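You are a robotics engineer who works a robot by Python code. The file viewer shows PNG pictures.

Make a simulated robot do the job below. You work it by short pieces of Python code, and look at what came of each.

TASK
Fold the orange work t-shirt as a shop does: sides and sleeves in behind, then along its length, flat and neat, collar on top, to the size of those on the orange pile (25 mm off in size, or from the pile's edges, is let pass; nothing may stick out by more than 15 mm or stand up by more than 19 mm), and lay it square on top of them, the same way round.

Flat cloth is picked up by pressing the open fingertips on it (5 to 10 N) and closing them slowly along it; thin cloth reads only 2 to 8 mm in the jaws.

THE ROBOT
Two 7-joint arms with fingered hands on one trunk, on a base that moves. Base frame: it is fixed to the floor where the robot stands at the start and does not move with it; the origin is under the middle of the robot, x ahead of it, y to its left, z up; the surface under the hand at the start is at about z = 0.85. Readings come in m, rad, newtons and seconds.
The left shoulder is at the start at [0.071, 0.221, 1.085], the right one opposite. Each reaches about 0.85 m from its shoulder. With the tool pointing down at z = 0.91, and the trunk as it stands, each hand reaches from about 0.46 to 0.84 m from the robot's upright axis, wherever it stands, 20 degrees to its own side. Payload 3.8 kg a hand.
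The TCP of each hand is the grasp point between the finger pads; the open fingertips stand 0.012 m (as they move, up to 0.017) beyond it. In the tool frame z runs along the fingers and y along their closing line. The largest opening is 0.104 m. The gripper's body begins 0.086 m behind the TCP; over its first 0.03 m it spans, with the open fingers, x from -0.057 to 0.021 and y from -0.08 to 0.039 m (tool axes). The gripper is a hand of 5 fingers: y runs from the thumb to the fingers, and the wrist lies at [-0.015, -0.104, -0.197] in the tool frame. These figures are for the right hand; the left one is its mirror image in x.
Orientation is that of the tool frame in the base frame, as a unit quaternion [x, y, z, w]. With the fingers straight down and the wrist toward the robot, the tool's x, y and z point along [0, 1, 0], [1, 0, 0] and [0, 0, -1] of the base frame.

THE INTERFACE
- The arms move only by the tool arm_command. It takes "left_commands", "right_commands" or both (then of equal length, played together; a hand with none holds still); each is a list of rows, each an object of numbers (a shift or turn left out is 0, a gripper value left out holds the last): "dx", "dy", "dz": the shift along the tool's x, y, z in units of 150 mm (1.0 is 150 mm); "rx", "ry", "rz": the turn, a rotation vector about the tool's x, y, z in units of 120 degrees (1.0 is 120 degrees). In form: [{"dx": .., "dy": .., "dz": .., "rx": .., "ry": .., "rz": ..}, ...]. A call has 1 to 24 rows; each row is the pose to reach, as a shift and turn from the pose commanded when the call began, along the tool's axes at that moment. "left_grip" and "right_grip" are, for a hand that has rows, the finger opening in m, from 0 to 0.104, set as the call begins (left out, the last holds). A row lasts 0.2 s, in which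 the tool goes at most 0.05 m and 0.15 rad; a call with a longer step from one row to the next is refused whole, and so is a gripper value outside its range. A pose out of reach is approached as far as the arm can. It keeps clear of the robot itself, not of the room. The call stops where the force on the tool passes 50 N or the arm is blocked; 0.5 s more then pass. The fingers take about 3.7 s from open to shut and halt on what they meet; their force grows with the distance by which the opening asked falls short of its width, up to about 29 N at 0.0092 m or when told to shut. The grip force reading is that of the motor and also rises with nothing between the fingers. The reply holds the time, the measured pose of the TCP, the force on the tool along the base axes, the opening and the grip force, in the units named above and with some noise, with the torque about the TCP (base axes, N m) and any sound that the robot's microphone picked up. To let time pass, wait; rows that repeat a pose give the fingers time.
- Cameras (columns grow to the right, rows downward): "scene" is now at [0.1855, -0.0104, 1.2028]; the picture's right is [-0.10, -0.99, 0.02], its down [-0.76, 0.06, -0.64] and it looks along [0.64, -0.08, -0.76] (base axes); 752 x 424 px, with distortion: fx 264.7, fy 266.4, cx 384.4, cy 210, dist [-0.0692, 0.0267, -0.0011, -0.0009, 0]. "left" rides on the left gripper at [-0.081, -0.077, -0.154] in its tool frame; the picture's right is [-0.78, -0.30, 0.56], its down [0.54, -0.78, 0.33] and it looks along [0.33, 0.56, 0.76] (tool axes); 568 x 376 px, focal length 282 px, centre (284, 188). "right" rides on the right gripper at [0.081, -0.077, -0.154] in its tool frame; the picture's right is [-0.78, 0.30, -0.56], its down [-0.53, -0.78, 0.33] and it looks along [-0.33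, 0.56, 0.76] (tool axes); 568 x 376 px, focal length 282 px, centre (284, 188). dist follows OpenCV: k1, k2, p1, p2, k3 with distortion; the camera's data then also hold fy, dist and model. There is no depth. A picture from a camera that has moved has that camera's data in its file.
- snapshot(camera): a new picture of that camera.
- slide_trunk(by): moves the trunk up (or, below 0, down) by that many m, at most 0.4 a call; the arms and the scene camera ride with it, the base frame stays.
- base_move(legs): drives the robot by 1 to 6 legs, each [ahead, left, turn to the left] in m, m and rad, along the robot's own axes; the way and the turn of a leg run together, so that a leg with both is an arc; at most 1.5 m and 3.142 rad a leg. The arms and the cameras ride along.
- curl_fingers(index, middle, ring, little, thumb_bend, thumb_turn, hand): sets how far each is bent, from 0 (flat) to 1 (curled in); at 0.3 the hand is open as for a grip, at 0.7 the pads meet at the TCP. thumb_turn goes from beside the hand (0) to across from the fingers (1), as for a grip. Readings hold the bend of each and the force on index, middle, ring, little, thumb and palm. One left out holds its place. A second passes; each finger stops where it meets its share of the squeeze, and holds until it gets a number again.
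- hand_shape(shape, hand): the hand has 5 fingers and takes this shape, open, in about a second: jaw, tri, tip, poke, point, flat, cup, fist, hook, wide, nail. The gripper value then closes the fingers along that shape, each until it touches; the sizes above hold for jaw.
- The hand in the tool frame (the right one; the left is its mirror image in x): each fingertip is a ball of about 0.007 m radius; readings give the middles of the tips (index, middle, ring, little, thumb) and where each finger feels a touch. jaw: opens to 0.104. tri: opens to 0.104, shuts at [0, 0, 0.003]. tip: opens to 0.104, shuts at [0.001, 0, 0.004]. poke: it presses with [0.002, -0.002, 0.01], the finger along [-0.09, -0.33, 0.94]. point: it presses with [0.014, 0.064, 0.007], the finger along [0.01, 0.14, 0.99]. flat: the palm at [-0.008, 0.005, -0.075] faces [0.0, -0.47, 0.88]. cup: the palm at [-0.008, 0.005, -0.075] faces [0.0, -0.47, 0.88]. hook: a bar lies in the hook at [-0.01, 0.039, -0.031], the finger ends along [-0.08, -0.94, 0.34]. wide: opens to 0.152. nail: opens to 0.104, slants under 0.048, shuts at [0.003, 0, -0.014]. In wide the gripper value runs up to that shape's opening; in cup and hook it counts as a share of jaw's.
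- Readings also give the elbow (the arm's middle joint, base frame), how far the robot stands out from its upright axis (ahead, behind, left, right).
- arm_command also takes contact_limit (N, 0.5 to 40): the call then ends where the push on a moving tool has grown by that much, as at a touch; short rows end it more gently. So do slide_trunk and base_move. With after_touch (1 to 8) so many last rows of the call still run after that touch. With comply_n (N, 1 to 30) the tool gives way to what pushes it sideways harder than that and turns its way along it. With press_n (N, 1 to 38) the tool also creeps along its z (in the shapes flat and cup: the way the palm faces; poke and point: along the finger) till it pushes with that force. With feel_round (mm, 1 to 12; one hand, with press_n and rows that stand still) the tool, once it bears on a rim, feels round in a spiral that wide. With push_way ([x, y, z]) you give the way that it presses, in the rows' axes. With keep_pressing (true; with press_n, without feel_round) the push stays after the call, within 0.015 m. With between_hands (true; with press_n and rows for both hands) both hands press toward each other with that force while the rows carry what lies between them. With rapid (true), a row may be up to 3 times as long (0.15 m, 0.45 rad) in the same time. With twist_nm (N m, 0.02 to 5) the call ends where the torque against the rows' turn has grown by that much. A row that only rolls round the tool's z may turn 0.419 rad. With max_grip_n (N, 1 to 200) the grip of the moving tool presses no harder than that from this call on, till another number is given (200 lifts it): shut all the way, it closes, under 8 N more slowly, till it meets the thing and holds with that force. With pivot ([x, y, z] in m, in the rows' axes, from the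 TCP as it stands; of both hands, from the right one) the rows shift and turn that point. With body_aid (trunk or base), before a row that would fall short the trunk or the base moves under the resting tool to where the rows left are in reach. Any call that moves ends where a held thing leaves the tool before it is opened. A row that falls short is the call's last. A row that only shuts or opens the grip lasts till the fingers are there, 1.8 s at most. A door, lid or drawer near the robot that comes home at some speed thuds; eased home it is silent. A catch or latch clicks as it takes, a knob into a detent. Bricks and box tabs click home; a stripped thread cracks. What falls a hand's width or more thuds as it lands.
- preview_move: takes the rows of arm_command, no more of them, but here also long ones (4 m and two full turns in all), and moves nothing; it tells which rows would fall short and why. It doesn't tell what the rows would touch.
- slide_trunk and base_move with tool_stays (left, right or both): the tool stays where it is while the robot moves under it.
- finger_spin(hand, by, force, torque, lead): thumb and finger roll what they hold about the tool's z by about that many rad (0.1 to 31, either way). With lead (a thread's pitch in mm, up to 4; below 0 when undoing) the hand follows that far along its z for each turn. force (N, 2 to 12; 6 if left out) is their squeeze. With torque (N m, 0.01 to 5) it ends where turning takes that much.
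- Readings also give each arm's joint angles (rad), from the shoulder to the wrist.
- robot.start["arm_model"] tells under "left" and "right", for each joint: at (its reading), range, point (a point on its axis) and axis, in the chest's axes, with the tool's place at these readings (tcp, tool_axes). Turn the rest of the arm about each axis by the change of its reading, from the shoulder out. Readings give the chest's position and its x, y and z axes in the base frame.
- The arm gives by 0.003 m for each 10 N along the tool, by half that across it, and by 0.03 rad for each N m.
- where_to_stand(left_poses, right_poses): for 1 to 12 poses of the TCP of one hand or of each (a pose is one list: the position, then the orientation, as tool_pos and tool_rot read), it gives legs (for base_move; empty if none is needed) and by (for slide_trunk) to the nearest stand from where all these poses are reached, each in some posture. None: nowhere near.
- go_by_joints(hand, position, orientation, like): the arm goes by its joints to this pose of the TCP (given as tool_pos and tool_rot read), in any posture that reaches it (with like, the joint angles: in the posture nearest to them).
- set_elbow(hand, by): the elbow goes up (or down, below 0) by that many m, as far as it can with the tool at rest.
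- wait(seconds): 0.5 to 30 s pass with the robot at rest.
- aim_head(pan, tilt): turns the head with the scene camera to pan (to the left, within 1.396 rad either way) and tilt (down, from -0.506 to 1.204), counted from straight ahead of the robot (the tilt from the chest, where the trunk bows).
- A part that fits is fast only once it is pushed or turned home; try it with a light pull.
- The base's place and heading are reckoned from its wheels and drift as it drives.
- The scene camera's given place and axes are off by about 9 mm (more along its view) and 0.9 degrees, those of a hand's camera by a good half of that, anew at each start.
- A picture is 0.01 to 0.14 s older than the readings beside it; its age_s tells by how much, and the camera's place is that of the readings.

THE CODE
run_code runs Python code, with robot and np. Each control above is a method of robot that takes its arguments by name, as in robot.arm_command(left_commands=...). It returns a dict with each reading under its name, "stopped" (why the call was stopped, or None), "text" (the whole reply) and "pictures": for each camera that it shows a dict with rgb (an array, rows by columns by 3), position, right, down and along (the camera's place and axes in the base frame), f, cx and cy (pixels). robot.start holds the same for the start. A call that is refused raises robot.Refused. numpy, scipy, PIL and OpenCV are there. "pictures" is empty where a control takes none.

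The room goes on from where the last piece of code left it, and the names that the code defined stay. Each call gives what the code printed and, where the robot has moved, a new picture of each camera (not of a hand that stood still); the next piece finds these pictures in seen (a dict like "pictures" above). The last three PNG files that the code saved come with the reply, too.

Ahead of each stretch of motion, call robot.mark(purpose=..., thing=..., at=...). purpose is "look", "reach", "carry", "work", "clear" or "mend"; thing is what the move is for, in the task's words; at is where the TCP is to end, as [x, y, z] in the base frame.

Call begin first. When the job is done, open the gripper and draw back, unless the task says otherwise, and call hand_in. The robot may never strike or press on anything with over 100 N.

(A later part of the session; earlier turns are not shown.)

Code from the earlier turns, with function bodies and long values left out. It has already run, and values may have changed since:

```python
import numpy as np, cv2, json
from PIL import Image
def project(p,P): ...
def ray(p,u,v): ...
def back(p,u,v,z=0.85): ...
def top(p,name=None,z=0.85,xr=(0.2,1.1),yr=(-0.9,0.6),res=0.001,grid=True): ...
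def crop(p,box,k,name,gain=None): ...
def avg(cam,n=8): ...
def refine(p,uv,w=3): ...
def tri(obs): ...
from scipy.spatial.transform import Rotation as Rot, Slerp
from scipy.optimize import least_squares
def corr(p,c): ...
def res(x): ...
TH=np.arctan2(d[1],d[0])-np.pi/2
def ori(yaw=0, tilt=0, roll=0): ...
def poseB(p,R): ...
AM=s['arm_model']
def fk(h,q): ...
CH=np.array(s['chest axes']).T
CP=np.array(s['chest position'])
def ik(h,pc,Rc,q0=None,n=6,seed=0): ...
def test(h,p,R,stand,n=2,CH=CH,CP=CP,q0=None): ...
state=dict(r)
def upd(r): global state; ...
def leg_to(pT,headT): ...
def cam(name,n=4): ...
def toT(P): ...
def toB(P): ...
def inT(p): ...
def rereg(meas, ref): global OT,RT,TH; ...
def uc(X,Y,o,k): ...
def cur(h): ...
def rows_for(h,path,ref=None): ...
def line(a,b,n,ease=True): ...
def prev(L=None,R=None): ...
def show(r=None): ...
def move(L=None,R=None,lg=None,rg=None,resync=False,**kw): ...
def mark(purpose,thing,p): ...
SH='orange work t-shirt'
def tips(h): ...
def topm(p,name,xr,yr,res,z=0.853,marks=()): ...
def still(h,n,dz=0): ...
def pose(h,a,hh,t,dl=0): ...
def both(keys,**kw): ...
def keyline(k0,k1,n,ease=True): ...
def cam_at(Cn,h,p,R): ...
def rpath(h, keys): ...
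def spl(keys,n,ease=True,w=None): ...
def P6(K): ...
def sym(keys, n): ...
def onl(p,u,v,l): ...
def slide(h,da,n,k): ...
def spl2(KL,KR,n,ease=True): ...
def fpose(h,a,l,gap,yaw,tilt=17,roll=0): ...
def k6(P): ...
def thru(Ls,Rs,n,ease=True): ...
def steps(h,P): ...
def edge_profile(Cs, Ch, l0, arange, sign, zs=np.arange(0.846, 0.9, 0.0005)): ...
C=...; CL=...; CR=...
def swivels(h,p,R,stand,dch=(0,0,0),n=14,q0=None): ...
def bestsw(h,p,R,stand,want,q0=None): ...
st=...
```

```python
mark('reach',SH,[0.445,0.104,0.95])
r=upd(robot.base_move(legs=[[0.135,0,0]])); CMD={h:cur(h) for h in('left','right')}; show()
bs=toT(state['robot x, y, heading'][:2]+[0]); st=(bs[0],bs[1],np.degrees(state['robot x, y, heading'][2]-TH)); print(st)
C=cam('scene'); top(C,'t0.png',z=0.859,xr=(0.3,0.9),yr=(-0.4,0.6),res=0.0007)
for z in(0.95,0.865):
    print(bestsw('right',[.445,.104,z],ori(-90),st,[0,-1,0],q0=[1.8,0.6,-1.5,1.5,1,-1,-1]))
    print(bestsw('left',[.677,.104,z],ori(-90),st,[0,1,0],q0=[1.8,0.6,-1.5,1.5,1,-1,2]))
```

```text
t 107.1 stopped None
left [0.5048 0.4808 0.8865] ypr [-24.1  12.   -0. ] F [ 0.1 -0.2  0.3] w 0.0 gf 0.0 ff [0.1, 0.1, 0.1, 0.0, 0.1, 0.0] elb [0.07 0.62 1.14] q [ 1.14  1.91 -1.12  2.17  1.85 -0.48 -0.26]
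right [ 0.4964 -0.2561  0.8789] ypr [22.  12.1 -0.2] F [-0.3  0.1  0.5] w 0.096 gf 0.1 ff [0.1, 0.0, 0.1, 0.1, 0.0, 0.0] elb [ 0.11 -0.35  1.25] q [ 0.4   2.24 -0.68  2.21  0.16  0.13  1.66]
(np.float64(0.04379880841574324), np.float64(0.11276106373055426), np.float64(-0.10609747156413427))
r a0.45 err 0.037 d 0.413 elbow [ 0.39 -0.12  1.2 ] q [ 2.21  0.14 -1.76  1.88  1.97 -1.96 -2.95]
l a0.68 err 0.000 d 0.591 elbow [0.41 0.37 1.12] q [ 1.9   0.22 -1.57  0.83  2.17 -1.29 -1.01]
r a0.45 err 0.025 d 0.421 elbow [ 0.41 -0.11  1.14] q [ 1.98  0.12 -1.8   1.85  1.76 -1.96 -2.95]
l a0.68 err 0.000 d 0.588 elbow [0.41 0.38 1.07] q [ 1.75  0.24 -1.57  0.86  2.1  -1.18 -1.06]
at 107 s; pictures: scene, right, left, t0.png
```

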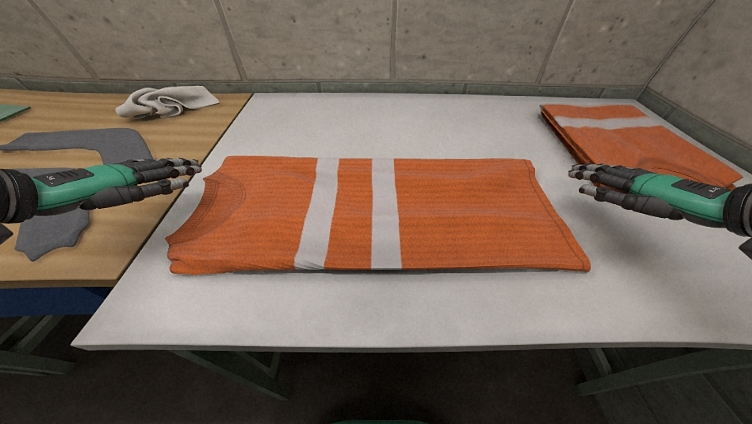

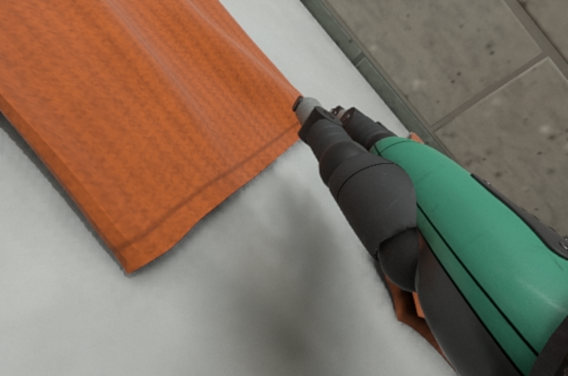

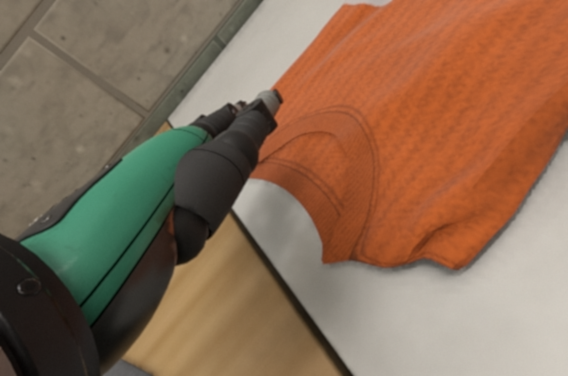

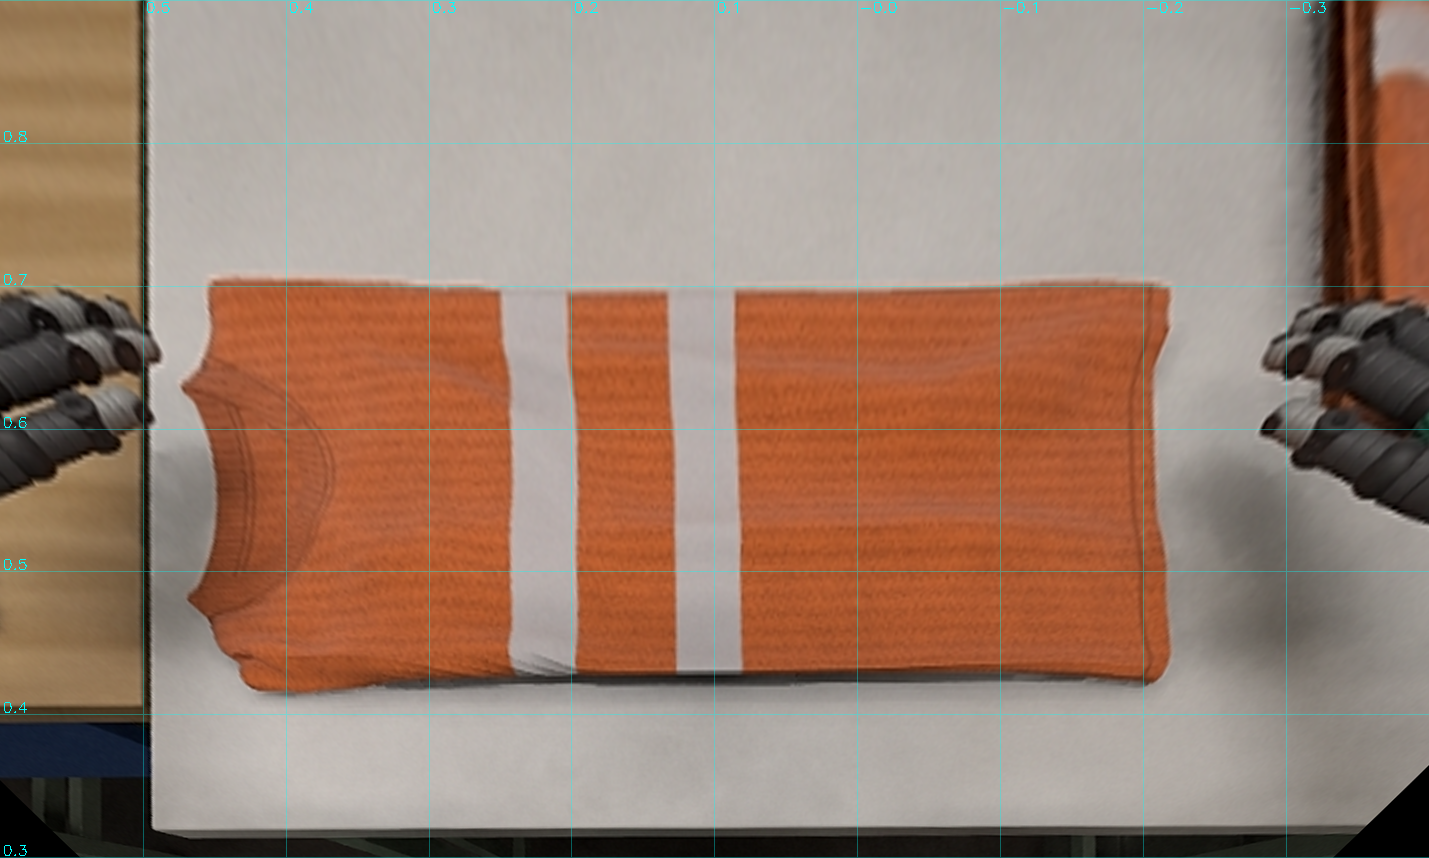

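```python
def multi(h,p,R,stand):
    Rb=Rot.from_euler('z',stand[2],degrees=True).as_matrix(); o=np.array([stand[0],stand[1],0]); CPx=CP+[.003,.004,0]
    pc=CH.T@(Rb.T@(np.array(p)-o)-CPx); Rc=CH.T@Rb.T@R.as_matrix()
    q,e,er=ik(h,pc,Rc,q0=[1.9,0.6,-1.5,1.5,1.,-1.2,1.5 if h=='right' else -0.5],n=4)
    P=(fk(h,q)[2]@CH.T+CPx)@Rb.T+o
    return f"{h[0]} err {e:.3f} {er:.3f} d {np.linalg.norm(P[5]-P[1]):.3f} elbow {P[3].round(2)} q {q.round(2)}"
for stx in[st,(0.04,0.25,-20),(0.03,0.33,-32)]:
    print(np.round(stx,2))
    print('  ',multi('right',[.445,.105,.865],ori(-90),stx)); print('  ',multi('left',[.677,.105,.865],ori(-90),stx))
    print('  ',multi('right',[.445,.15,1.0],ori(-90,10),stx)); print('  ',multi('left',[.677,.15,1.0],ori(-90,10),stx))
```

```text
[ 0.04  0.11 -0.11]
   r err 0.000 0.000 d 0.443 elbow [ 0.35 -0.05  1.25] q [ 2.46 -0.11 -2.21  1.75  2.17 -1.54  2.98]
   l err 0.000 0.000 d 0.588 elbow [0.41 0.37 1.03] q [ 1.57  0.2  -1.17  0.86  1.72 -1.33 -1.01]
   r err 0.000 0.000 d 0.509 elbow [ 0.32 -0.01  1.27] q [ 2.58 -0.24 -2.04  1.42  2.28 -1.99  2.84]
   l err 0.000 0.000 d 0.583 elbow [0.4  0.41 1.08] q [ 1.71  0.34 -1.04  0.91  1.89 -1.47 -0.99]
[  0.04   0.25 -20.  ]
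   r err 0.000 0.000 d 0.438 elbow [ 0.29 -0.05  1.21] q [ 2.26  0.03 -2.04  1.78  1.77 -1.68  2.8 ]
   l err 0.000 0.000 d 0.554 elbow [0.47 0.45 1.02] q [ 1.49  0.48 -1.11  1.14  1.6  -1.23 -0.69]
   r err 0.000 0.000 d 0.485 elbow [0.26 0.02 1.28] q [ 2.57 -0.18 -1.95  1.55  2.03 -1.92  2.63]
   l err 0.000 0.000 d 0.534 elbow [0.47 0.5  1.06] q [ 1.61  0.66 -0.99  1.27  1.79 -1.32 -0.67]
[ 3.0e-02  3.3e-01 -3.2e+01]
   r err 0.000 0.000 d 0.464 elbow [ 0.23 -0.02  1.18] q [ 2.16  0.01 -1.98  1.65  1.58 -1.7   2.55]
   l err 0.000 0.000 d 0.552 elbow [0.5  0.47 1.02] q [ 1.46  0.6  -1.07  1.16  1.54 -1.19 -0.59]
   r err 0.000 0.000 d 0.495 elbow [0.21 0.06 1.26] q [ 2.5  -0.19 -1.91  1.5   1.83 -1.88  2.44]
   l err 0.000 0.000 d 0.525 elbow [0.5  0.53 1.06] q [ 1.58  0.79 -0.96  1.33  1.73 -1.27 -0.56]
at 107 s; pictures: none, as the robot has not moved
```

```python
print(back(C,287,408,z=0.0).round(2),back(C,575,388,z=0.0).round(2))
def leg_to(pT,headT):
    x,y,h=state['robot x, y, heading']; pB=toB([pT[0],pT[1],0])[:2]; th=TH+headT-h
    d=np.array([[np.cos(h),np.sin(h)],[-np.sin(h),np.cos(h)]])@(pB-[x,y])
    V=np.eye(2) if abs(th)<1e-4 else np.array([[np.sin(th),-(1-np.cos(th))],[1-np.cos(th),np.sin(th)]])/th
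    v=np.linalg.solve(V,d); return [float(v[0]),float(v[1]),float(th)]
def stand():
    b=toT(state['robot x, y, heading'][:2]+[0]); return (float(b[0]),float(b[1]),float(np.degrees(state['robot x, y, heading'][2]-TH)))
C_strip=C
lg=leg_to((0.025,0.29),np.radians(-27)); print(lg)
r=upd(robot.base_move(legs=[lg])); CMD={h:cur(h) for h in('left','right')}; show(); print(stand())
C=cam('scene'); top(C,'t0.png',z=0.859,xr=(0.3,1.1),yr=(-0.75,0.6),res=0.0008)
```

```text
[0.33 0.46 0.  ] [ 0.38 -0.66  0.  ]
[-0.060363101946095184, 0.16944930705470299, -0.4693871478316337]
t 108.9 stopped None
left [0.6029 0.4094 0.8858] ypr [-50.9  11.9   0.1] F [-0.3 -0.6 -0.1] w 0.0 gf 0.1 ff [0.0, 0.1, 0.0, 0.0, 0.0, 0.0] elb [0.27 0.73 1.14] q [ 1.14  1.91 -1.12  2.17  1.85 -0.48 -0.26]
right [ 0.2642 -0.2446  0.8767] ypr [-4.6 12.2 -0.1] F [-0.4  0.5  0.6] w 0.096 gf 0.1 ff [0.1, 0.0, 0.0, 0.1, 0.0, 0.0] elb [-0.12 -0.15  1.25] q [ 0.4   2.24 -0.68  2.21  0.16  0.13  1.66]
(0.02612033682317894, 0.2899858973237923, -26.69133916563433)
at 109 s; pictures: scene, right, left, t0.png
```

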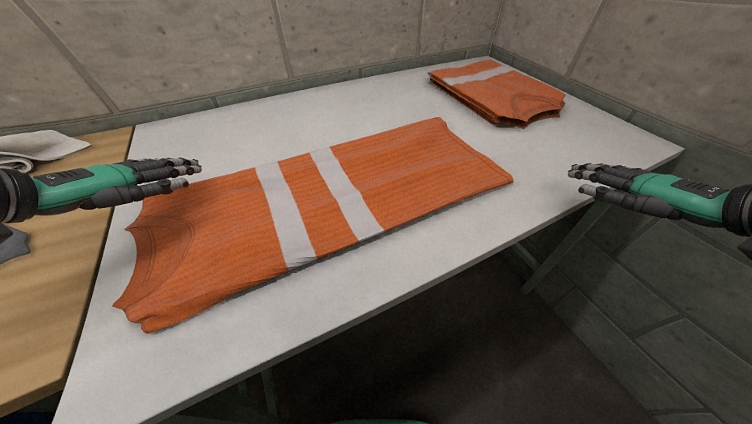

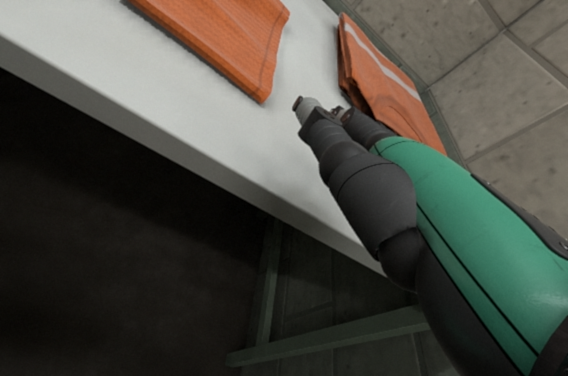

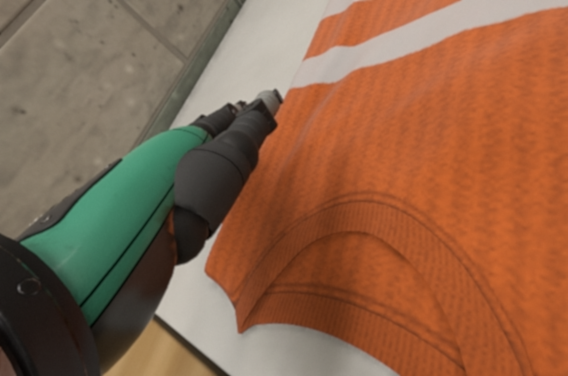

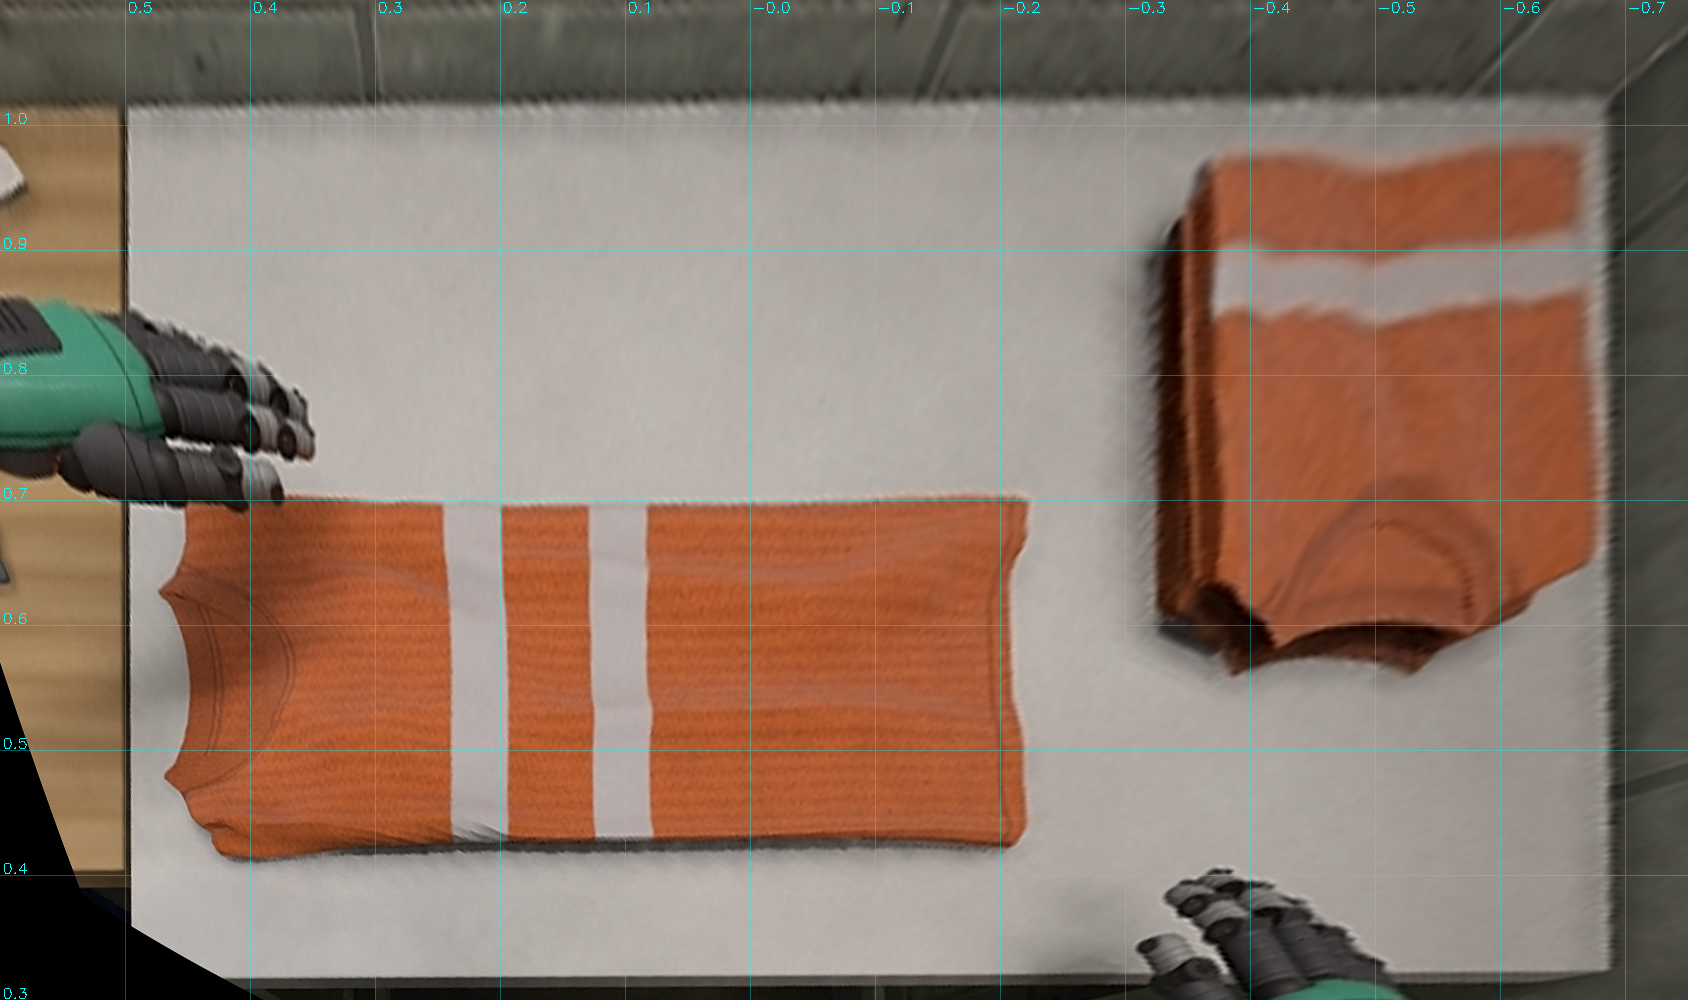

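```python
L,R=thru([(np.array([0.64,0.29,0.935]),ori(-68,6)),(np.array([0.677,0.106,0.94]),ori(-90,0))],[(np.array([0.28,-0.20,0.94]),ori(-14,8)),(np.array([0.32,-0.13,0.975]),ori(-28,3))],10)
print(steps('left',L),steps('right',R)); t=prev(L,R); print(t)
if t.startswith('every'):
    mark('reach',SH,[0.445,0.103,0.94]); r=move(L,R)
    upd(robot.hand_shape(shape='jaw',hand='left')); upd(robot.hand_shape(shape='jaw',hand='right')); show()
    pb=poseB([0.445,0.103,0.94],ori(-90))
    r=upd(robot.go_by_joints(hand='right',position=pb[:3],orientation=pb[3:],like=[2.35,0.0,-2.0,1.65,1.85,-1.75,2.6])); CMD['right']=cur('right'); show()
```

```text
(np.float64(0.039), 0.089) (np.float64(0.02), 0.055)
right hand would fall short: row 5, 6, 7, 8, 9, 10 (row 5: joint 2 at its end (1 is at the shoulder); short by 0.017 m and 0.052 rad; another posture of the arm reaches the last pose; with body_aid the robot looks for a place from which the rows are in reach)
left fingertips at the last pose, as now bent (base frame): [[0.626, -0.225, 0.965], [0.644, -0.243, 0.961], [0.667, -0.243, 0.965], [0.696, -0.231, 0.978], [0.614, -0.179, 0.988]]
right fingertips at the last pose, as now bent (base frame): [[0.325, -0.297, 1.006], [0.315, -0.319, 1.001], [0.293, -0.328, 1.005], [0.261, -0.325, 1.016], [0.32, -0.247, 1.027]]
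at 109 s; pictures: scene
```

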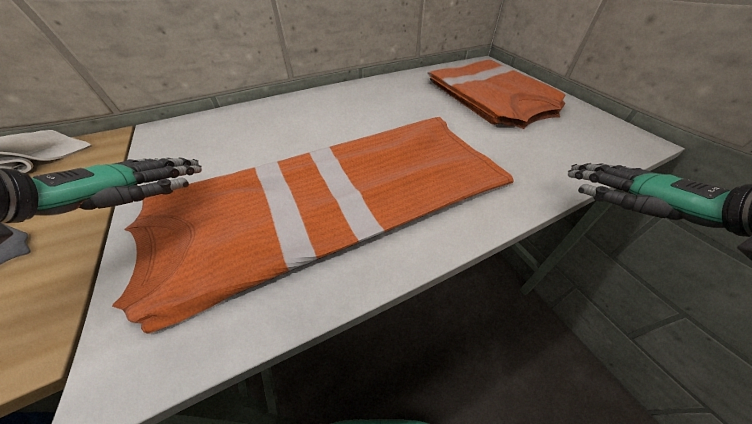

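```python
L,R=thru([(np.array([0.64,0.29,0.935]),ori(-68,6)),(np.array([0.677,0.106,0.94]),ori(-90,0))],[(np.array([0.262,-0.245,0.915]),ori(-5,12)),(np.array([0.26,-0.245,0.955]),ori(-5,12))],10)
t=prev(L,R); print(t)
if t.startswith('every'):
    mark('reach',SH,[0.445,0.103,0.94]); r=move(L,R)
    upd(robot.hand_shape(shape='jaw',hand='left')); upd(robot.hand_shape(shape='jaw',hand='right')); show()
    pb=poseB([0.445,0.103,0.94],ori(-90))
    r=upd(robot.go_by_joints(hand='right',position=pb[:3],orientation=pb[3:],like=[2.35,0.0,-2.0,1.65,1.85,-1.75,2.6])); CMD['right']=cur('right'); show()
```

```text
every row is in reach
left fingertips at the last pose, as now bent (base frame): [[0.626, -0.225, 0.965], [0.644, -0.243, 0.961], [0.667, -0.243, 0.965], [0.696, -0.231, 0.978], [0.614, -0.179, 0.988]]
right fingertips at the last pose, as now bent (base frame): [[0.242, -0.347, 1.0], [0.242, -0.373, 0.997], [0.224, -0.389, 1.0], [0.193, -0.398, 1.007], [0.215, -0.302, 1.014]]
t 114.0 stopped None
left [0.6777 0.1071 0.9405] ypr [-90.    0.4  -0.1] F [-0.  -0.4 -0.3] w 0.0984 gf 0.1 ff [0.0, 0.1, 0.1, 0.0, 0.1, 0.0] elb [0.48 0.45 1.04] q [ 1.58  0.52 -1.    1.1   1.56 -1.36 -0.62]
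right [ 0.2602 -0.2436  0.9558] ypr [-5.  12.  -0.2] F [-0.2  0.   0.6] w 0.0969 gf 0.0 ff [0.0, 0.0, 0.0, 0.0, 0.0, 0.0] elb [-0.12 -0.1   1.3 ] q [ 0.48  2.48 -0.63  2.22  0.25  0.31  1.77]
t 119.2 stopped None
left [0.6777 0.1071 0.9402] ypr [-90.    0.4  -0.1] F [ 0.1  0.  -0.2] w 0.0984 gf 0.0 ff [0.0, 0.1, 0.0, 0.1, 0.0, 0.0] elb [0.48 0.45 1.04] q [ 1.58  0.52 -1.    1.1   1.56 -1.36 -0.62]
right [0.4445 0.1041 0.9401] ypr [-90.1  -0.    0.2] F [0.2 0.2 0. ] w 0.0975 gf 0.0 ff [0.0, 0.0, 0.1, 0.1, 0.0, 0.0] elb [ 0.22 -0.03  1.25] q [ 2.41 -0.   -1.99  1.65  1.84 -1.72  2.55]
at 119 s; pictures: scene, right, left
```

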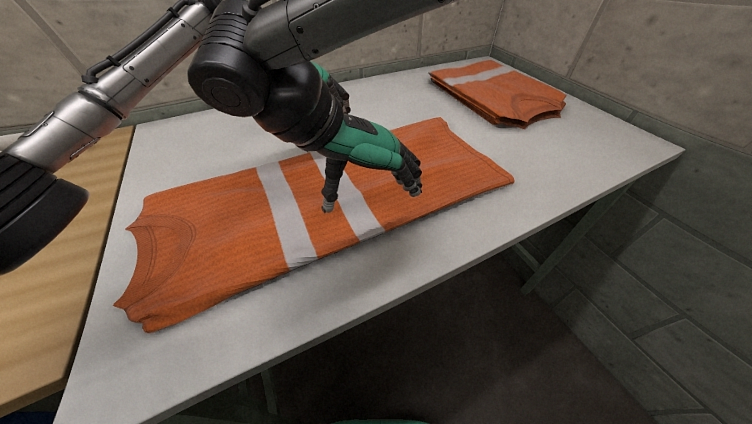

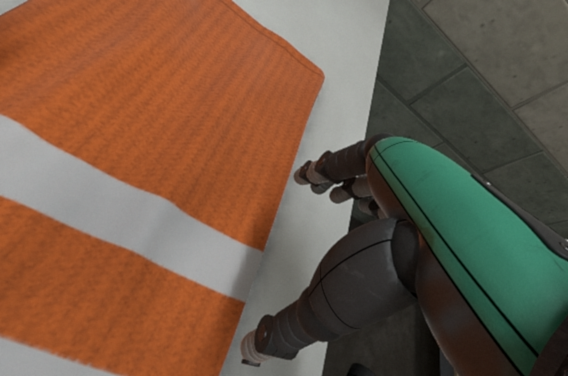

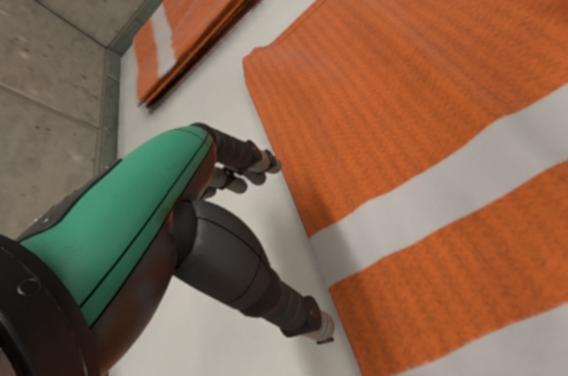

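```python
CR=cam('right');CL=cam('left')
def tips_at(h,w=0.046):
    p,R=cur(h); sx=1 if h=='right' else -1; y=w/2+.007
    return p+R.apply(np.array([[.006*sx,y,0],[-.011*sx,y,0],[-.027*sx,y,0],[0,-y,0]]))
a=topm(CL,None,(0.5,0.8),(-0.1,0.25),0.0005,z=0.868,marks=tips_at('left')); b=topm(CR,None,(0.33,0.63),(-0.1,0.25),0.0005,z=0.862,marks=tips_at('right'))
Image.fromarray(np.hstack([a,b])).save('t0.png')
im=np.clip(255*(CR['rgb']/255.)**0.5,0,255).astype('u1'); Image.fromarray(im[200:,280:]).resize((1440,880),Image.BICUBIC).save('c0.png')
```

```text
Traceback (most recent call last):
  File "code56", line 7, in <module>
    Image.fromarray(np.hstack([a,b])).save('t0.png')
                    ~~~~~~~~~^^^^^^^
ValueError: all the input array dimensions except for the concatenation axis must match exactly, but along dimension 0, the array at index 0 has size 601 and the array at index 1 has size 600
at 123 s; pictures: none, as the robot has not moved
```

```python
Image.fromarray(np.hstack([a[:600,:700],b[:600,:700]])).save('t0.png')
im=np.clip(255*(CR['rgb']/255.)**0.5,0,255).astype('u1'); Image.fromarray(im[200:,280:]).resize((1440,880),Image.BICUBIC).save('c0.png')
```

```text
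at 123 s; pictures: t0.png, c0.png
```

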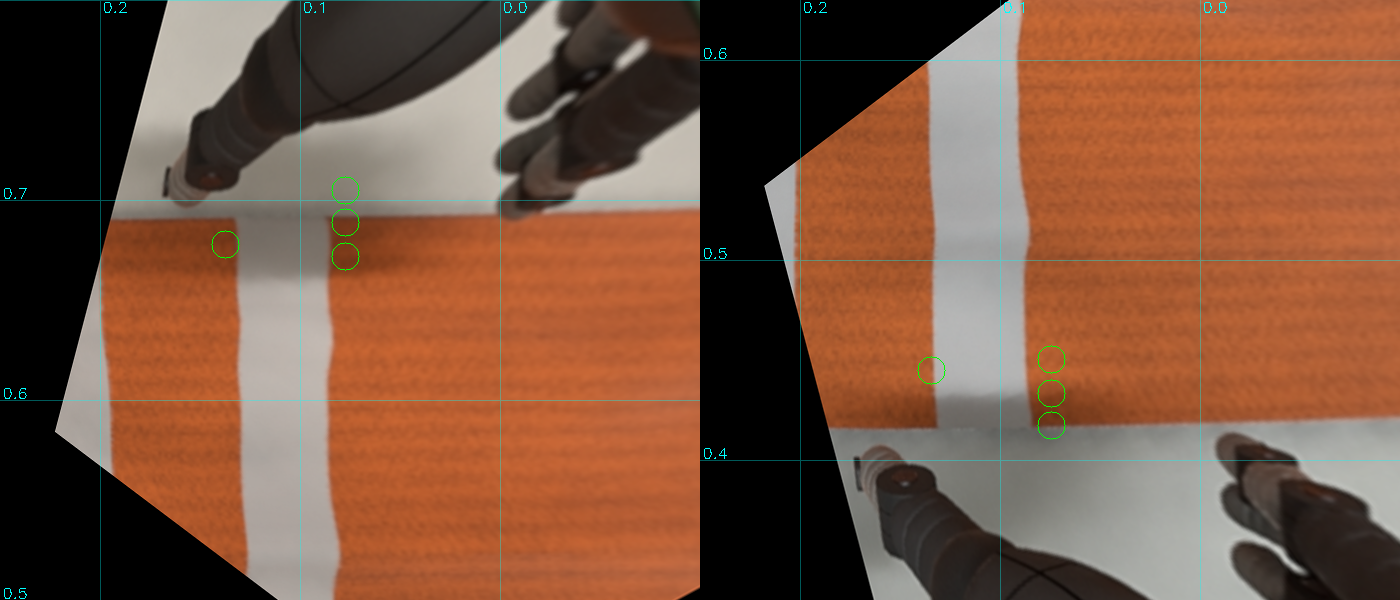

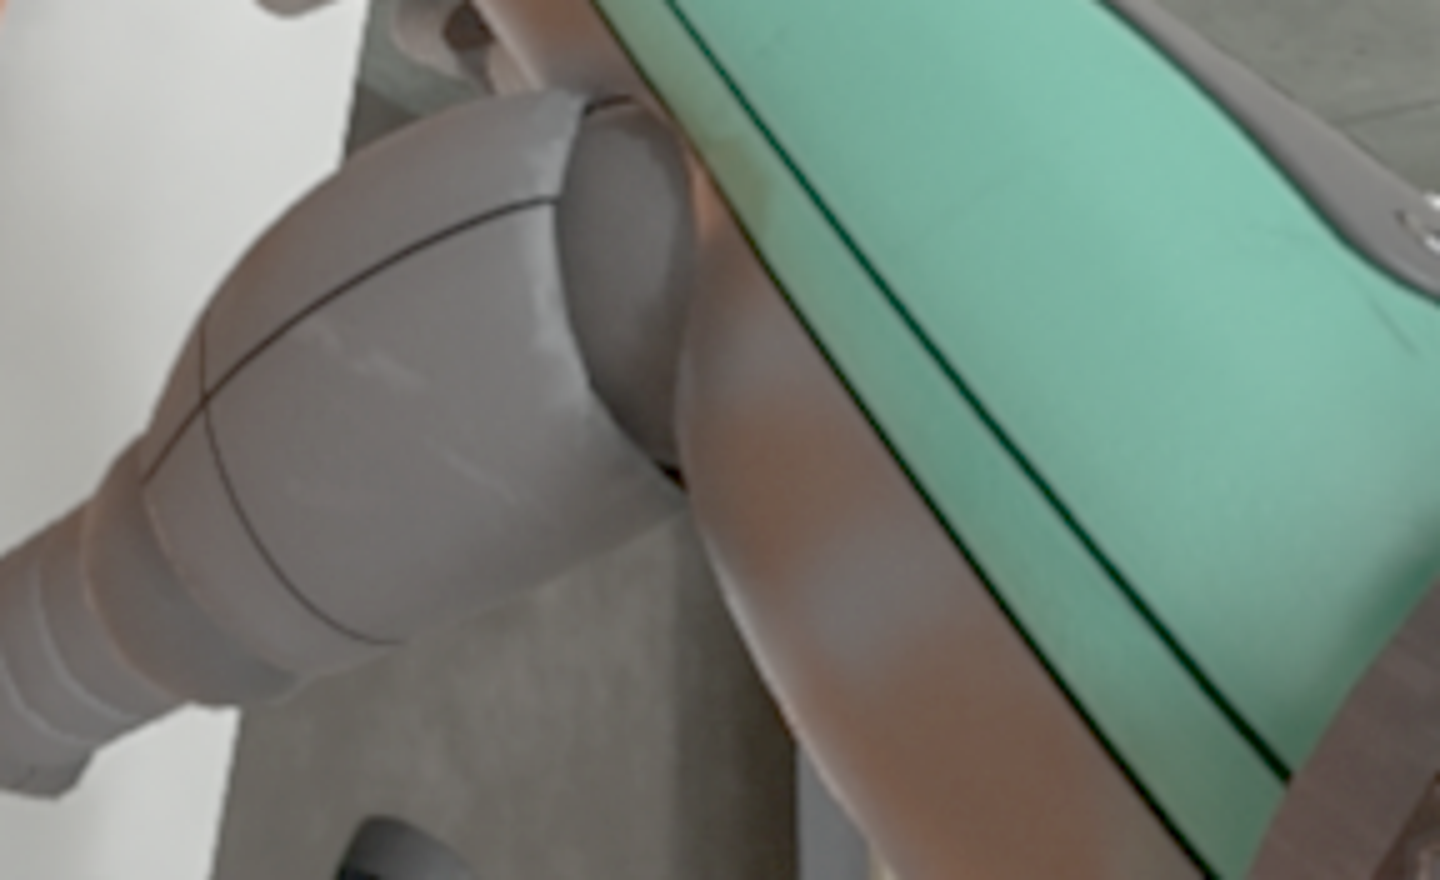

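```python
print([ (back(CR,356,364,z=z)-[0.026,0.29,0]).round(2) for z in (0.1,0.2,0.3)])
L=line(CMD['left'],(np.array([0.675,0.107,0.882]),ori(-90)),9); R=line(CMD['right'],(np.array([0.443,0.108,0.876]),ori(-90)),9)
t=prev(L,R); print(t)
if t.startswith('every'):
    mark('reach',SH,R[-1][0]); r=move(L,R,0.046,0.046); show()
    mark('work',SH,[0.443,0.108,0.863])
    r=move(still('left',7,-0.005),still('right',7,-0.005),press_n=7,resync=True); show()
```

```text
[array([-0.55, -0.28,  0.1 ]), array([-0.44, -0.26,  0.2 ]), array([-0.34, -0.25,  0.3 ])]
every row is in reach
left fingertips at the last pose, as now bent (base frame): [[0.643, -0.19, 0.88], [0.659, -0.197, 0.879], [0.674, -0.204, 0.883], [0.69, -0.207, 0.902], [0.691, -0.083, 0.88]]
right fingertips at the last pose, as now bent (base frame): [[0.438, -0.112, 0.873], [0.422, -0.108, 0.873], [0.405, -0.103, 0.876], [0.394, -0.092, 0.893], [0.474, -0.001, 0.874]]
t 128.0 stopped None
left [0.6759 0.1079 0.8827] ypr [-89.9   0.2   0. ] F [-0.1 -0.  -0.2] w 0.0471 gf 0.0 ff [0.0, 0.0, 0.0, 0.0, 0.0, 0.0] elb [0.48 0.46 1.02] q [ 1.49  0.55 -1.03  1.13  1.56 -1.26 -0.65]
right [0.4429 0.107  0.8757] ypr [-89.6   0.1  -0.6] F [0.  0.2 0.5] w 0.0456 gf 0.1 ff [0.1, 0.0, 0.1, 0.0, 0.0, 0.1] elb [ 0.25 -0.03  1.2 ] q [ 2.26 -0.03 -2.02  1.66  1.72 -1.68  2.63]
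t 129.9 stopped None
left [0.6754 0.1078 0.8714] ypr [-89.9   0.7   0.2] F [0.7 0.9 7.6] w 0.045 gf 0.1 ff [0.1, 0.1, 0.0, 0.1, 0.1, 0.0] elb [0.48 0.46 1.01] q [ 1.46  0.55 -1.03  1.13  1.55 -1.24 -0.66]
right [0.4421 0.1076 0.8629] ypr [-89.9   0.1   0. ] F [ 0.5 -0.4  7.1] w 0.0459 gf 0.0 ff [0.1, 0.0, 0.0, 0.0, 0.0, 0.1] elb [ 0.25 -0.03  1.2 ] q [ 2.24 -0.04 -2.04  1.66  1.7  -1.66  2.65]
at 130 s; pictures: scene, right, left
```

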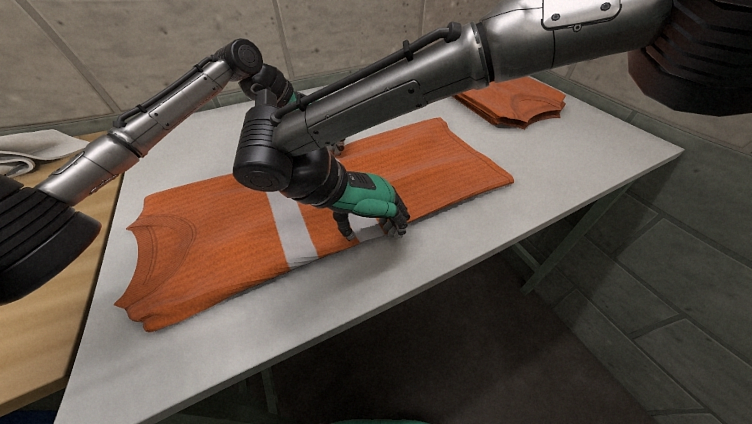

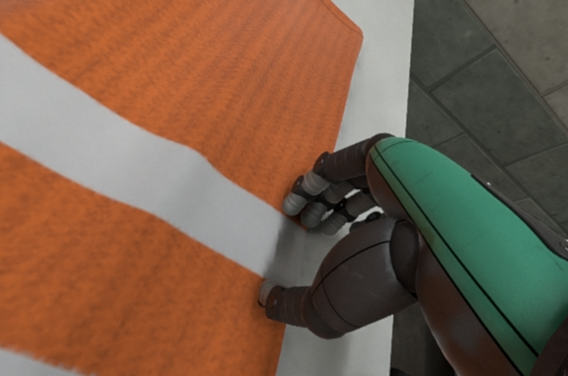

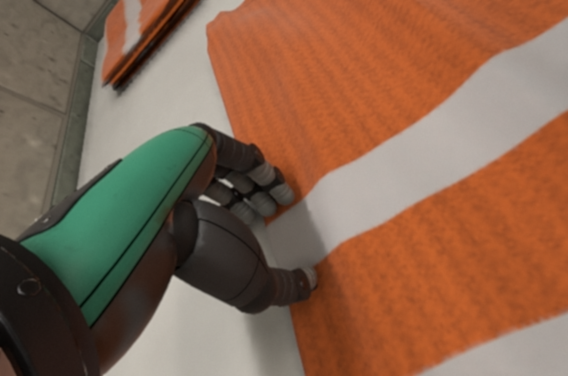

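```python
def slidel(h,dl,n,k):
    p,R=CMD[h]; return [(p+[0,dl*min(1,(i+1)/k),0],R) for i in range(n)]
r=move(slidel('left',0.021,10,8),slidel('right',0.021,10,8),0.0,0.0,press_n=7,resync=True); show()
CR=cam('right',2);CL=cam('left',2); crop(CR,(60,80,380,360),5,'c0.png',1.2); crop(CL,(200,80,520,360),5,'c1.png',1.2)
```

```text
t 132.4 stopped None
left [0.6741 0.1287 0.8718] ypr [-90.    0.5   0.2] F [-1.3 -0.5  5.9] w 0.0 gf 29.1 ff [0.0, 0.0, 0.0, 0.1, 0.1, 0.0] elb [0.47 0.48 1.01] q [ 1.44  0.61 -1.01  1.2   1.56 -1.25 -0.66]
right [0.4424 0.1292 0.8637] ypr [-89.8   0.   -0.1] F [0.3 0.4 6.3] w 0.0 gf 29.1 ff [0.1, 0.0, 0.0, 0.1, 0.1, 0.0] elb [ 0.25 -0.01  1.19] q [ 2.22 -0.09 -2.01  1.62  1.72 -1.68  2.66]
at 133 s; pictures: scene, right, left, c0.png, c1.png
```

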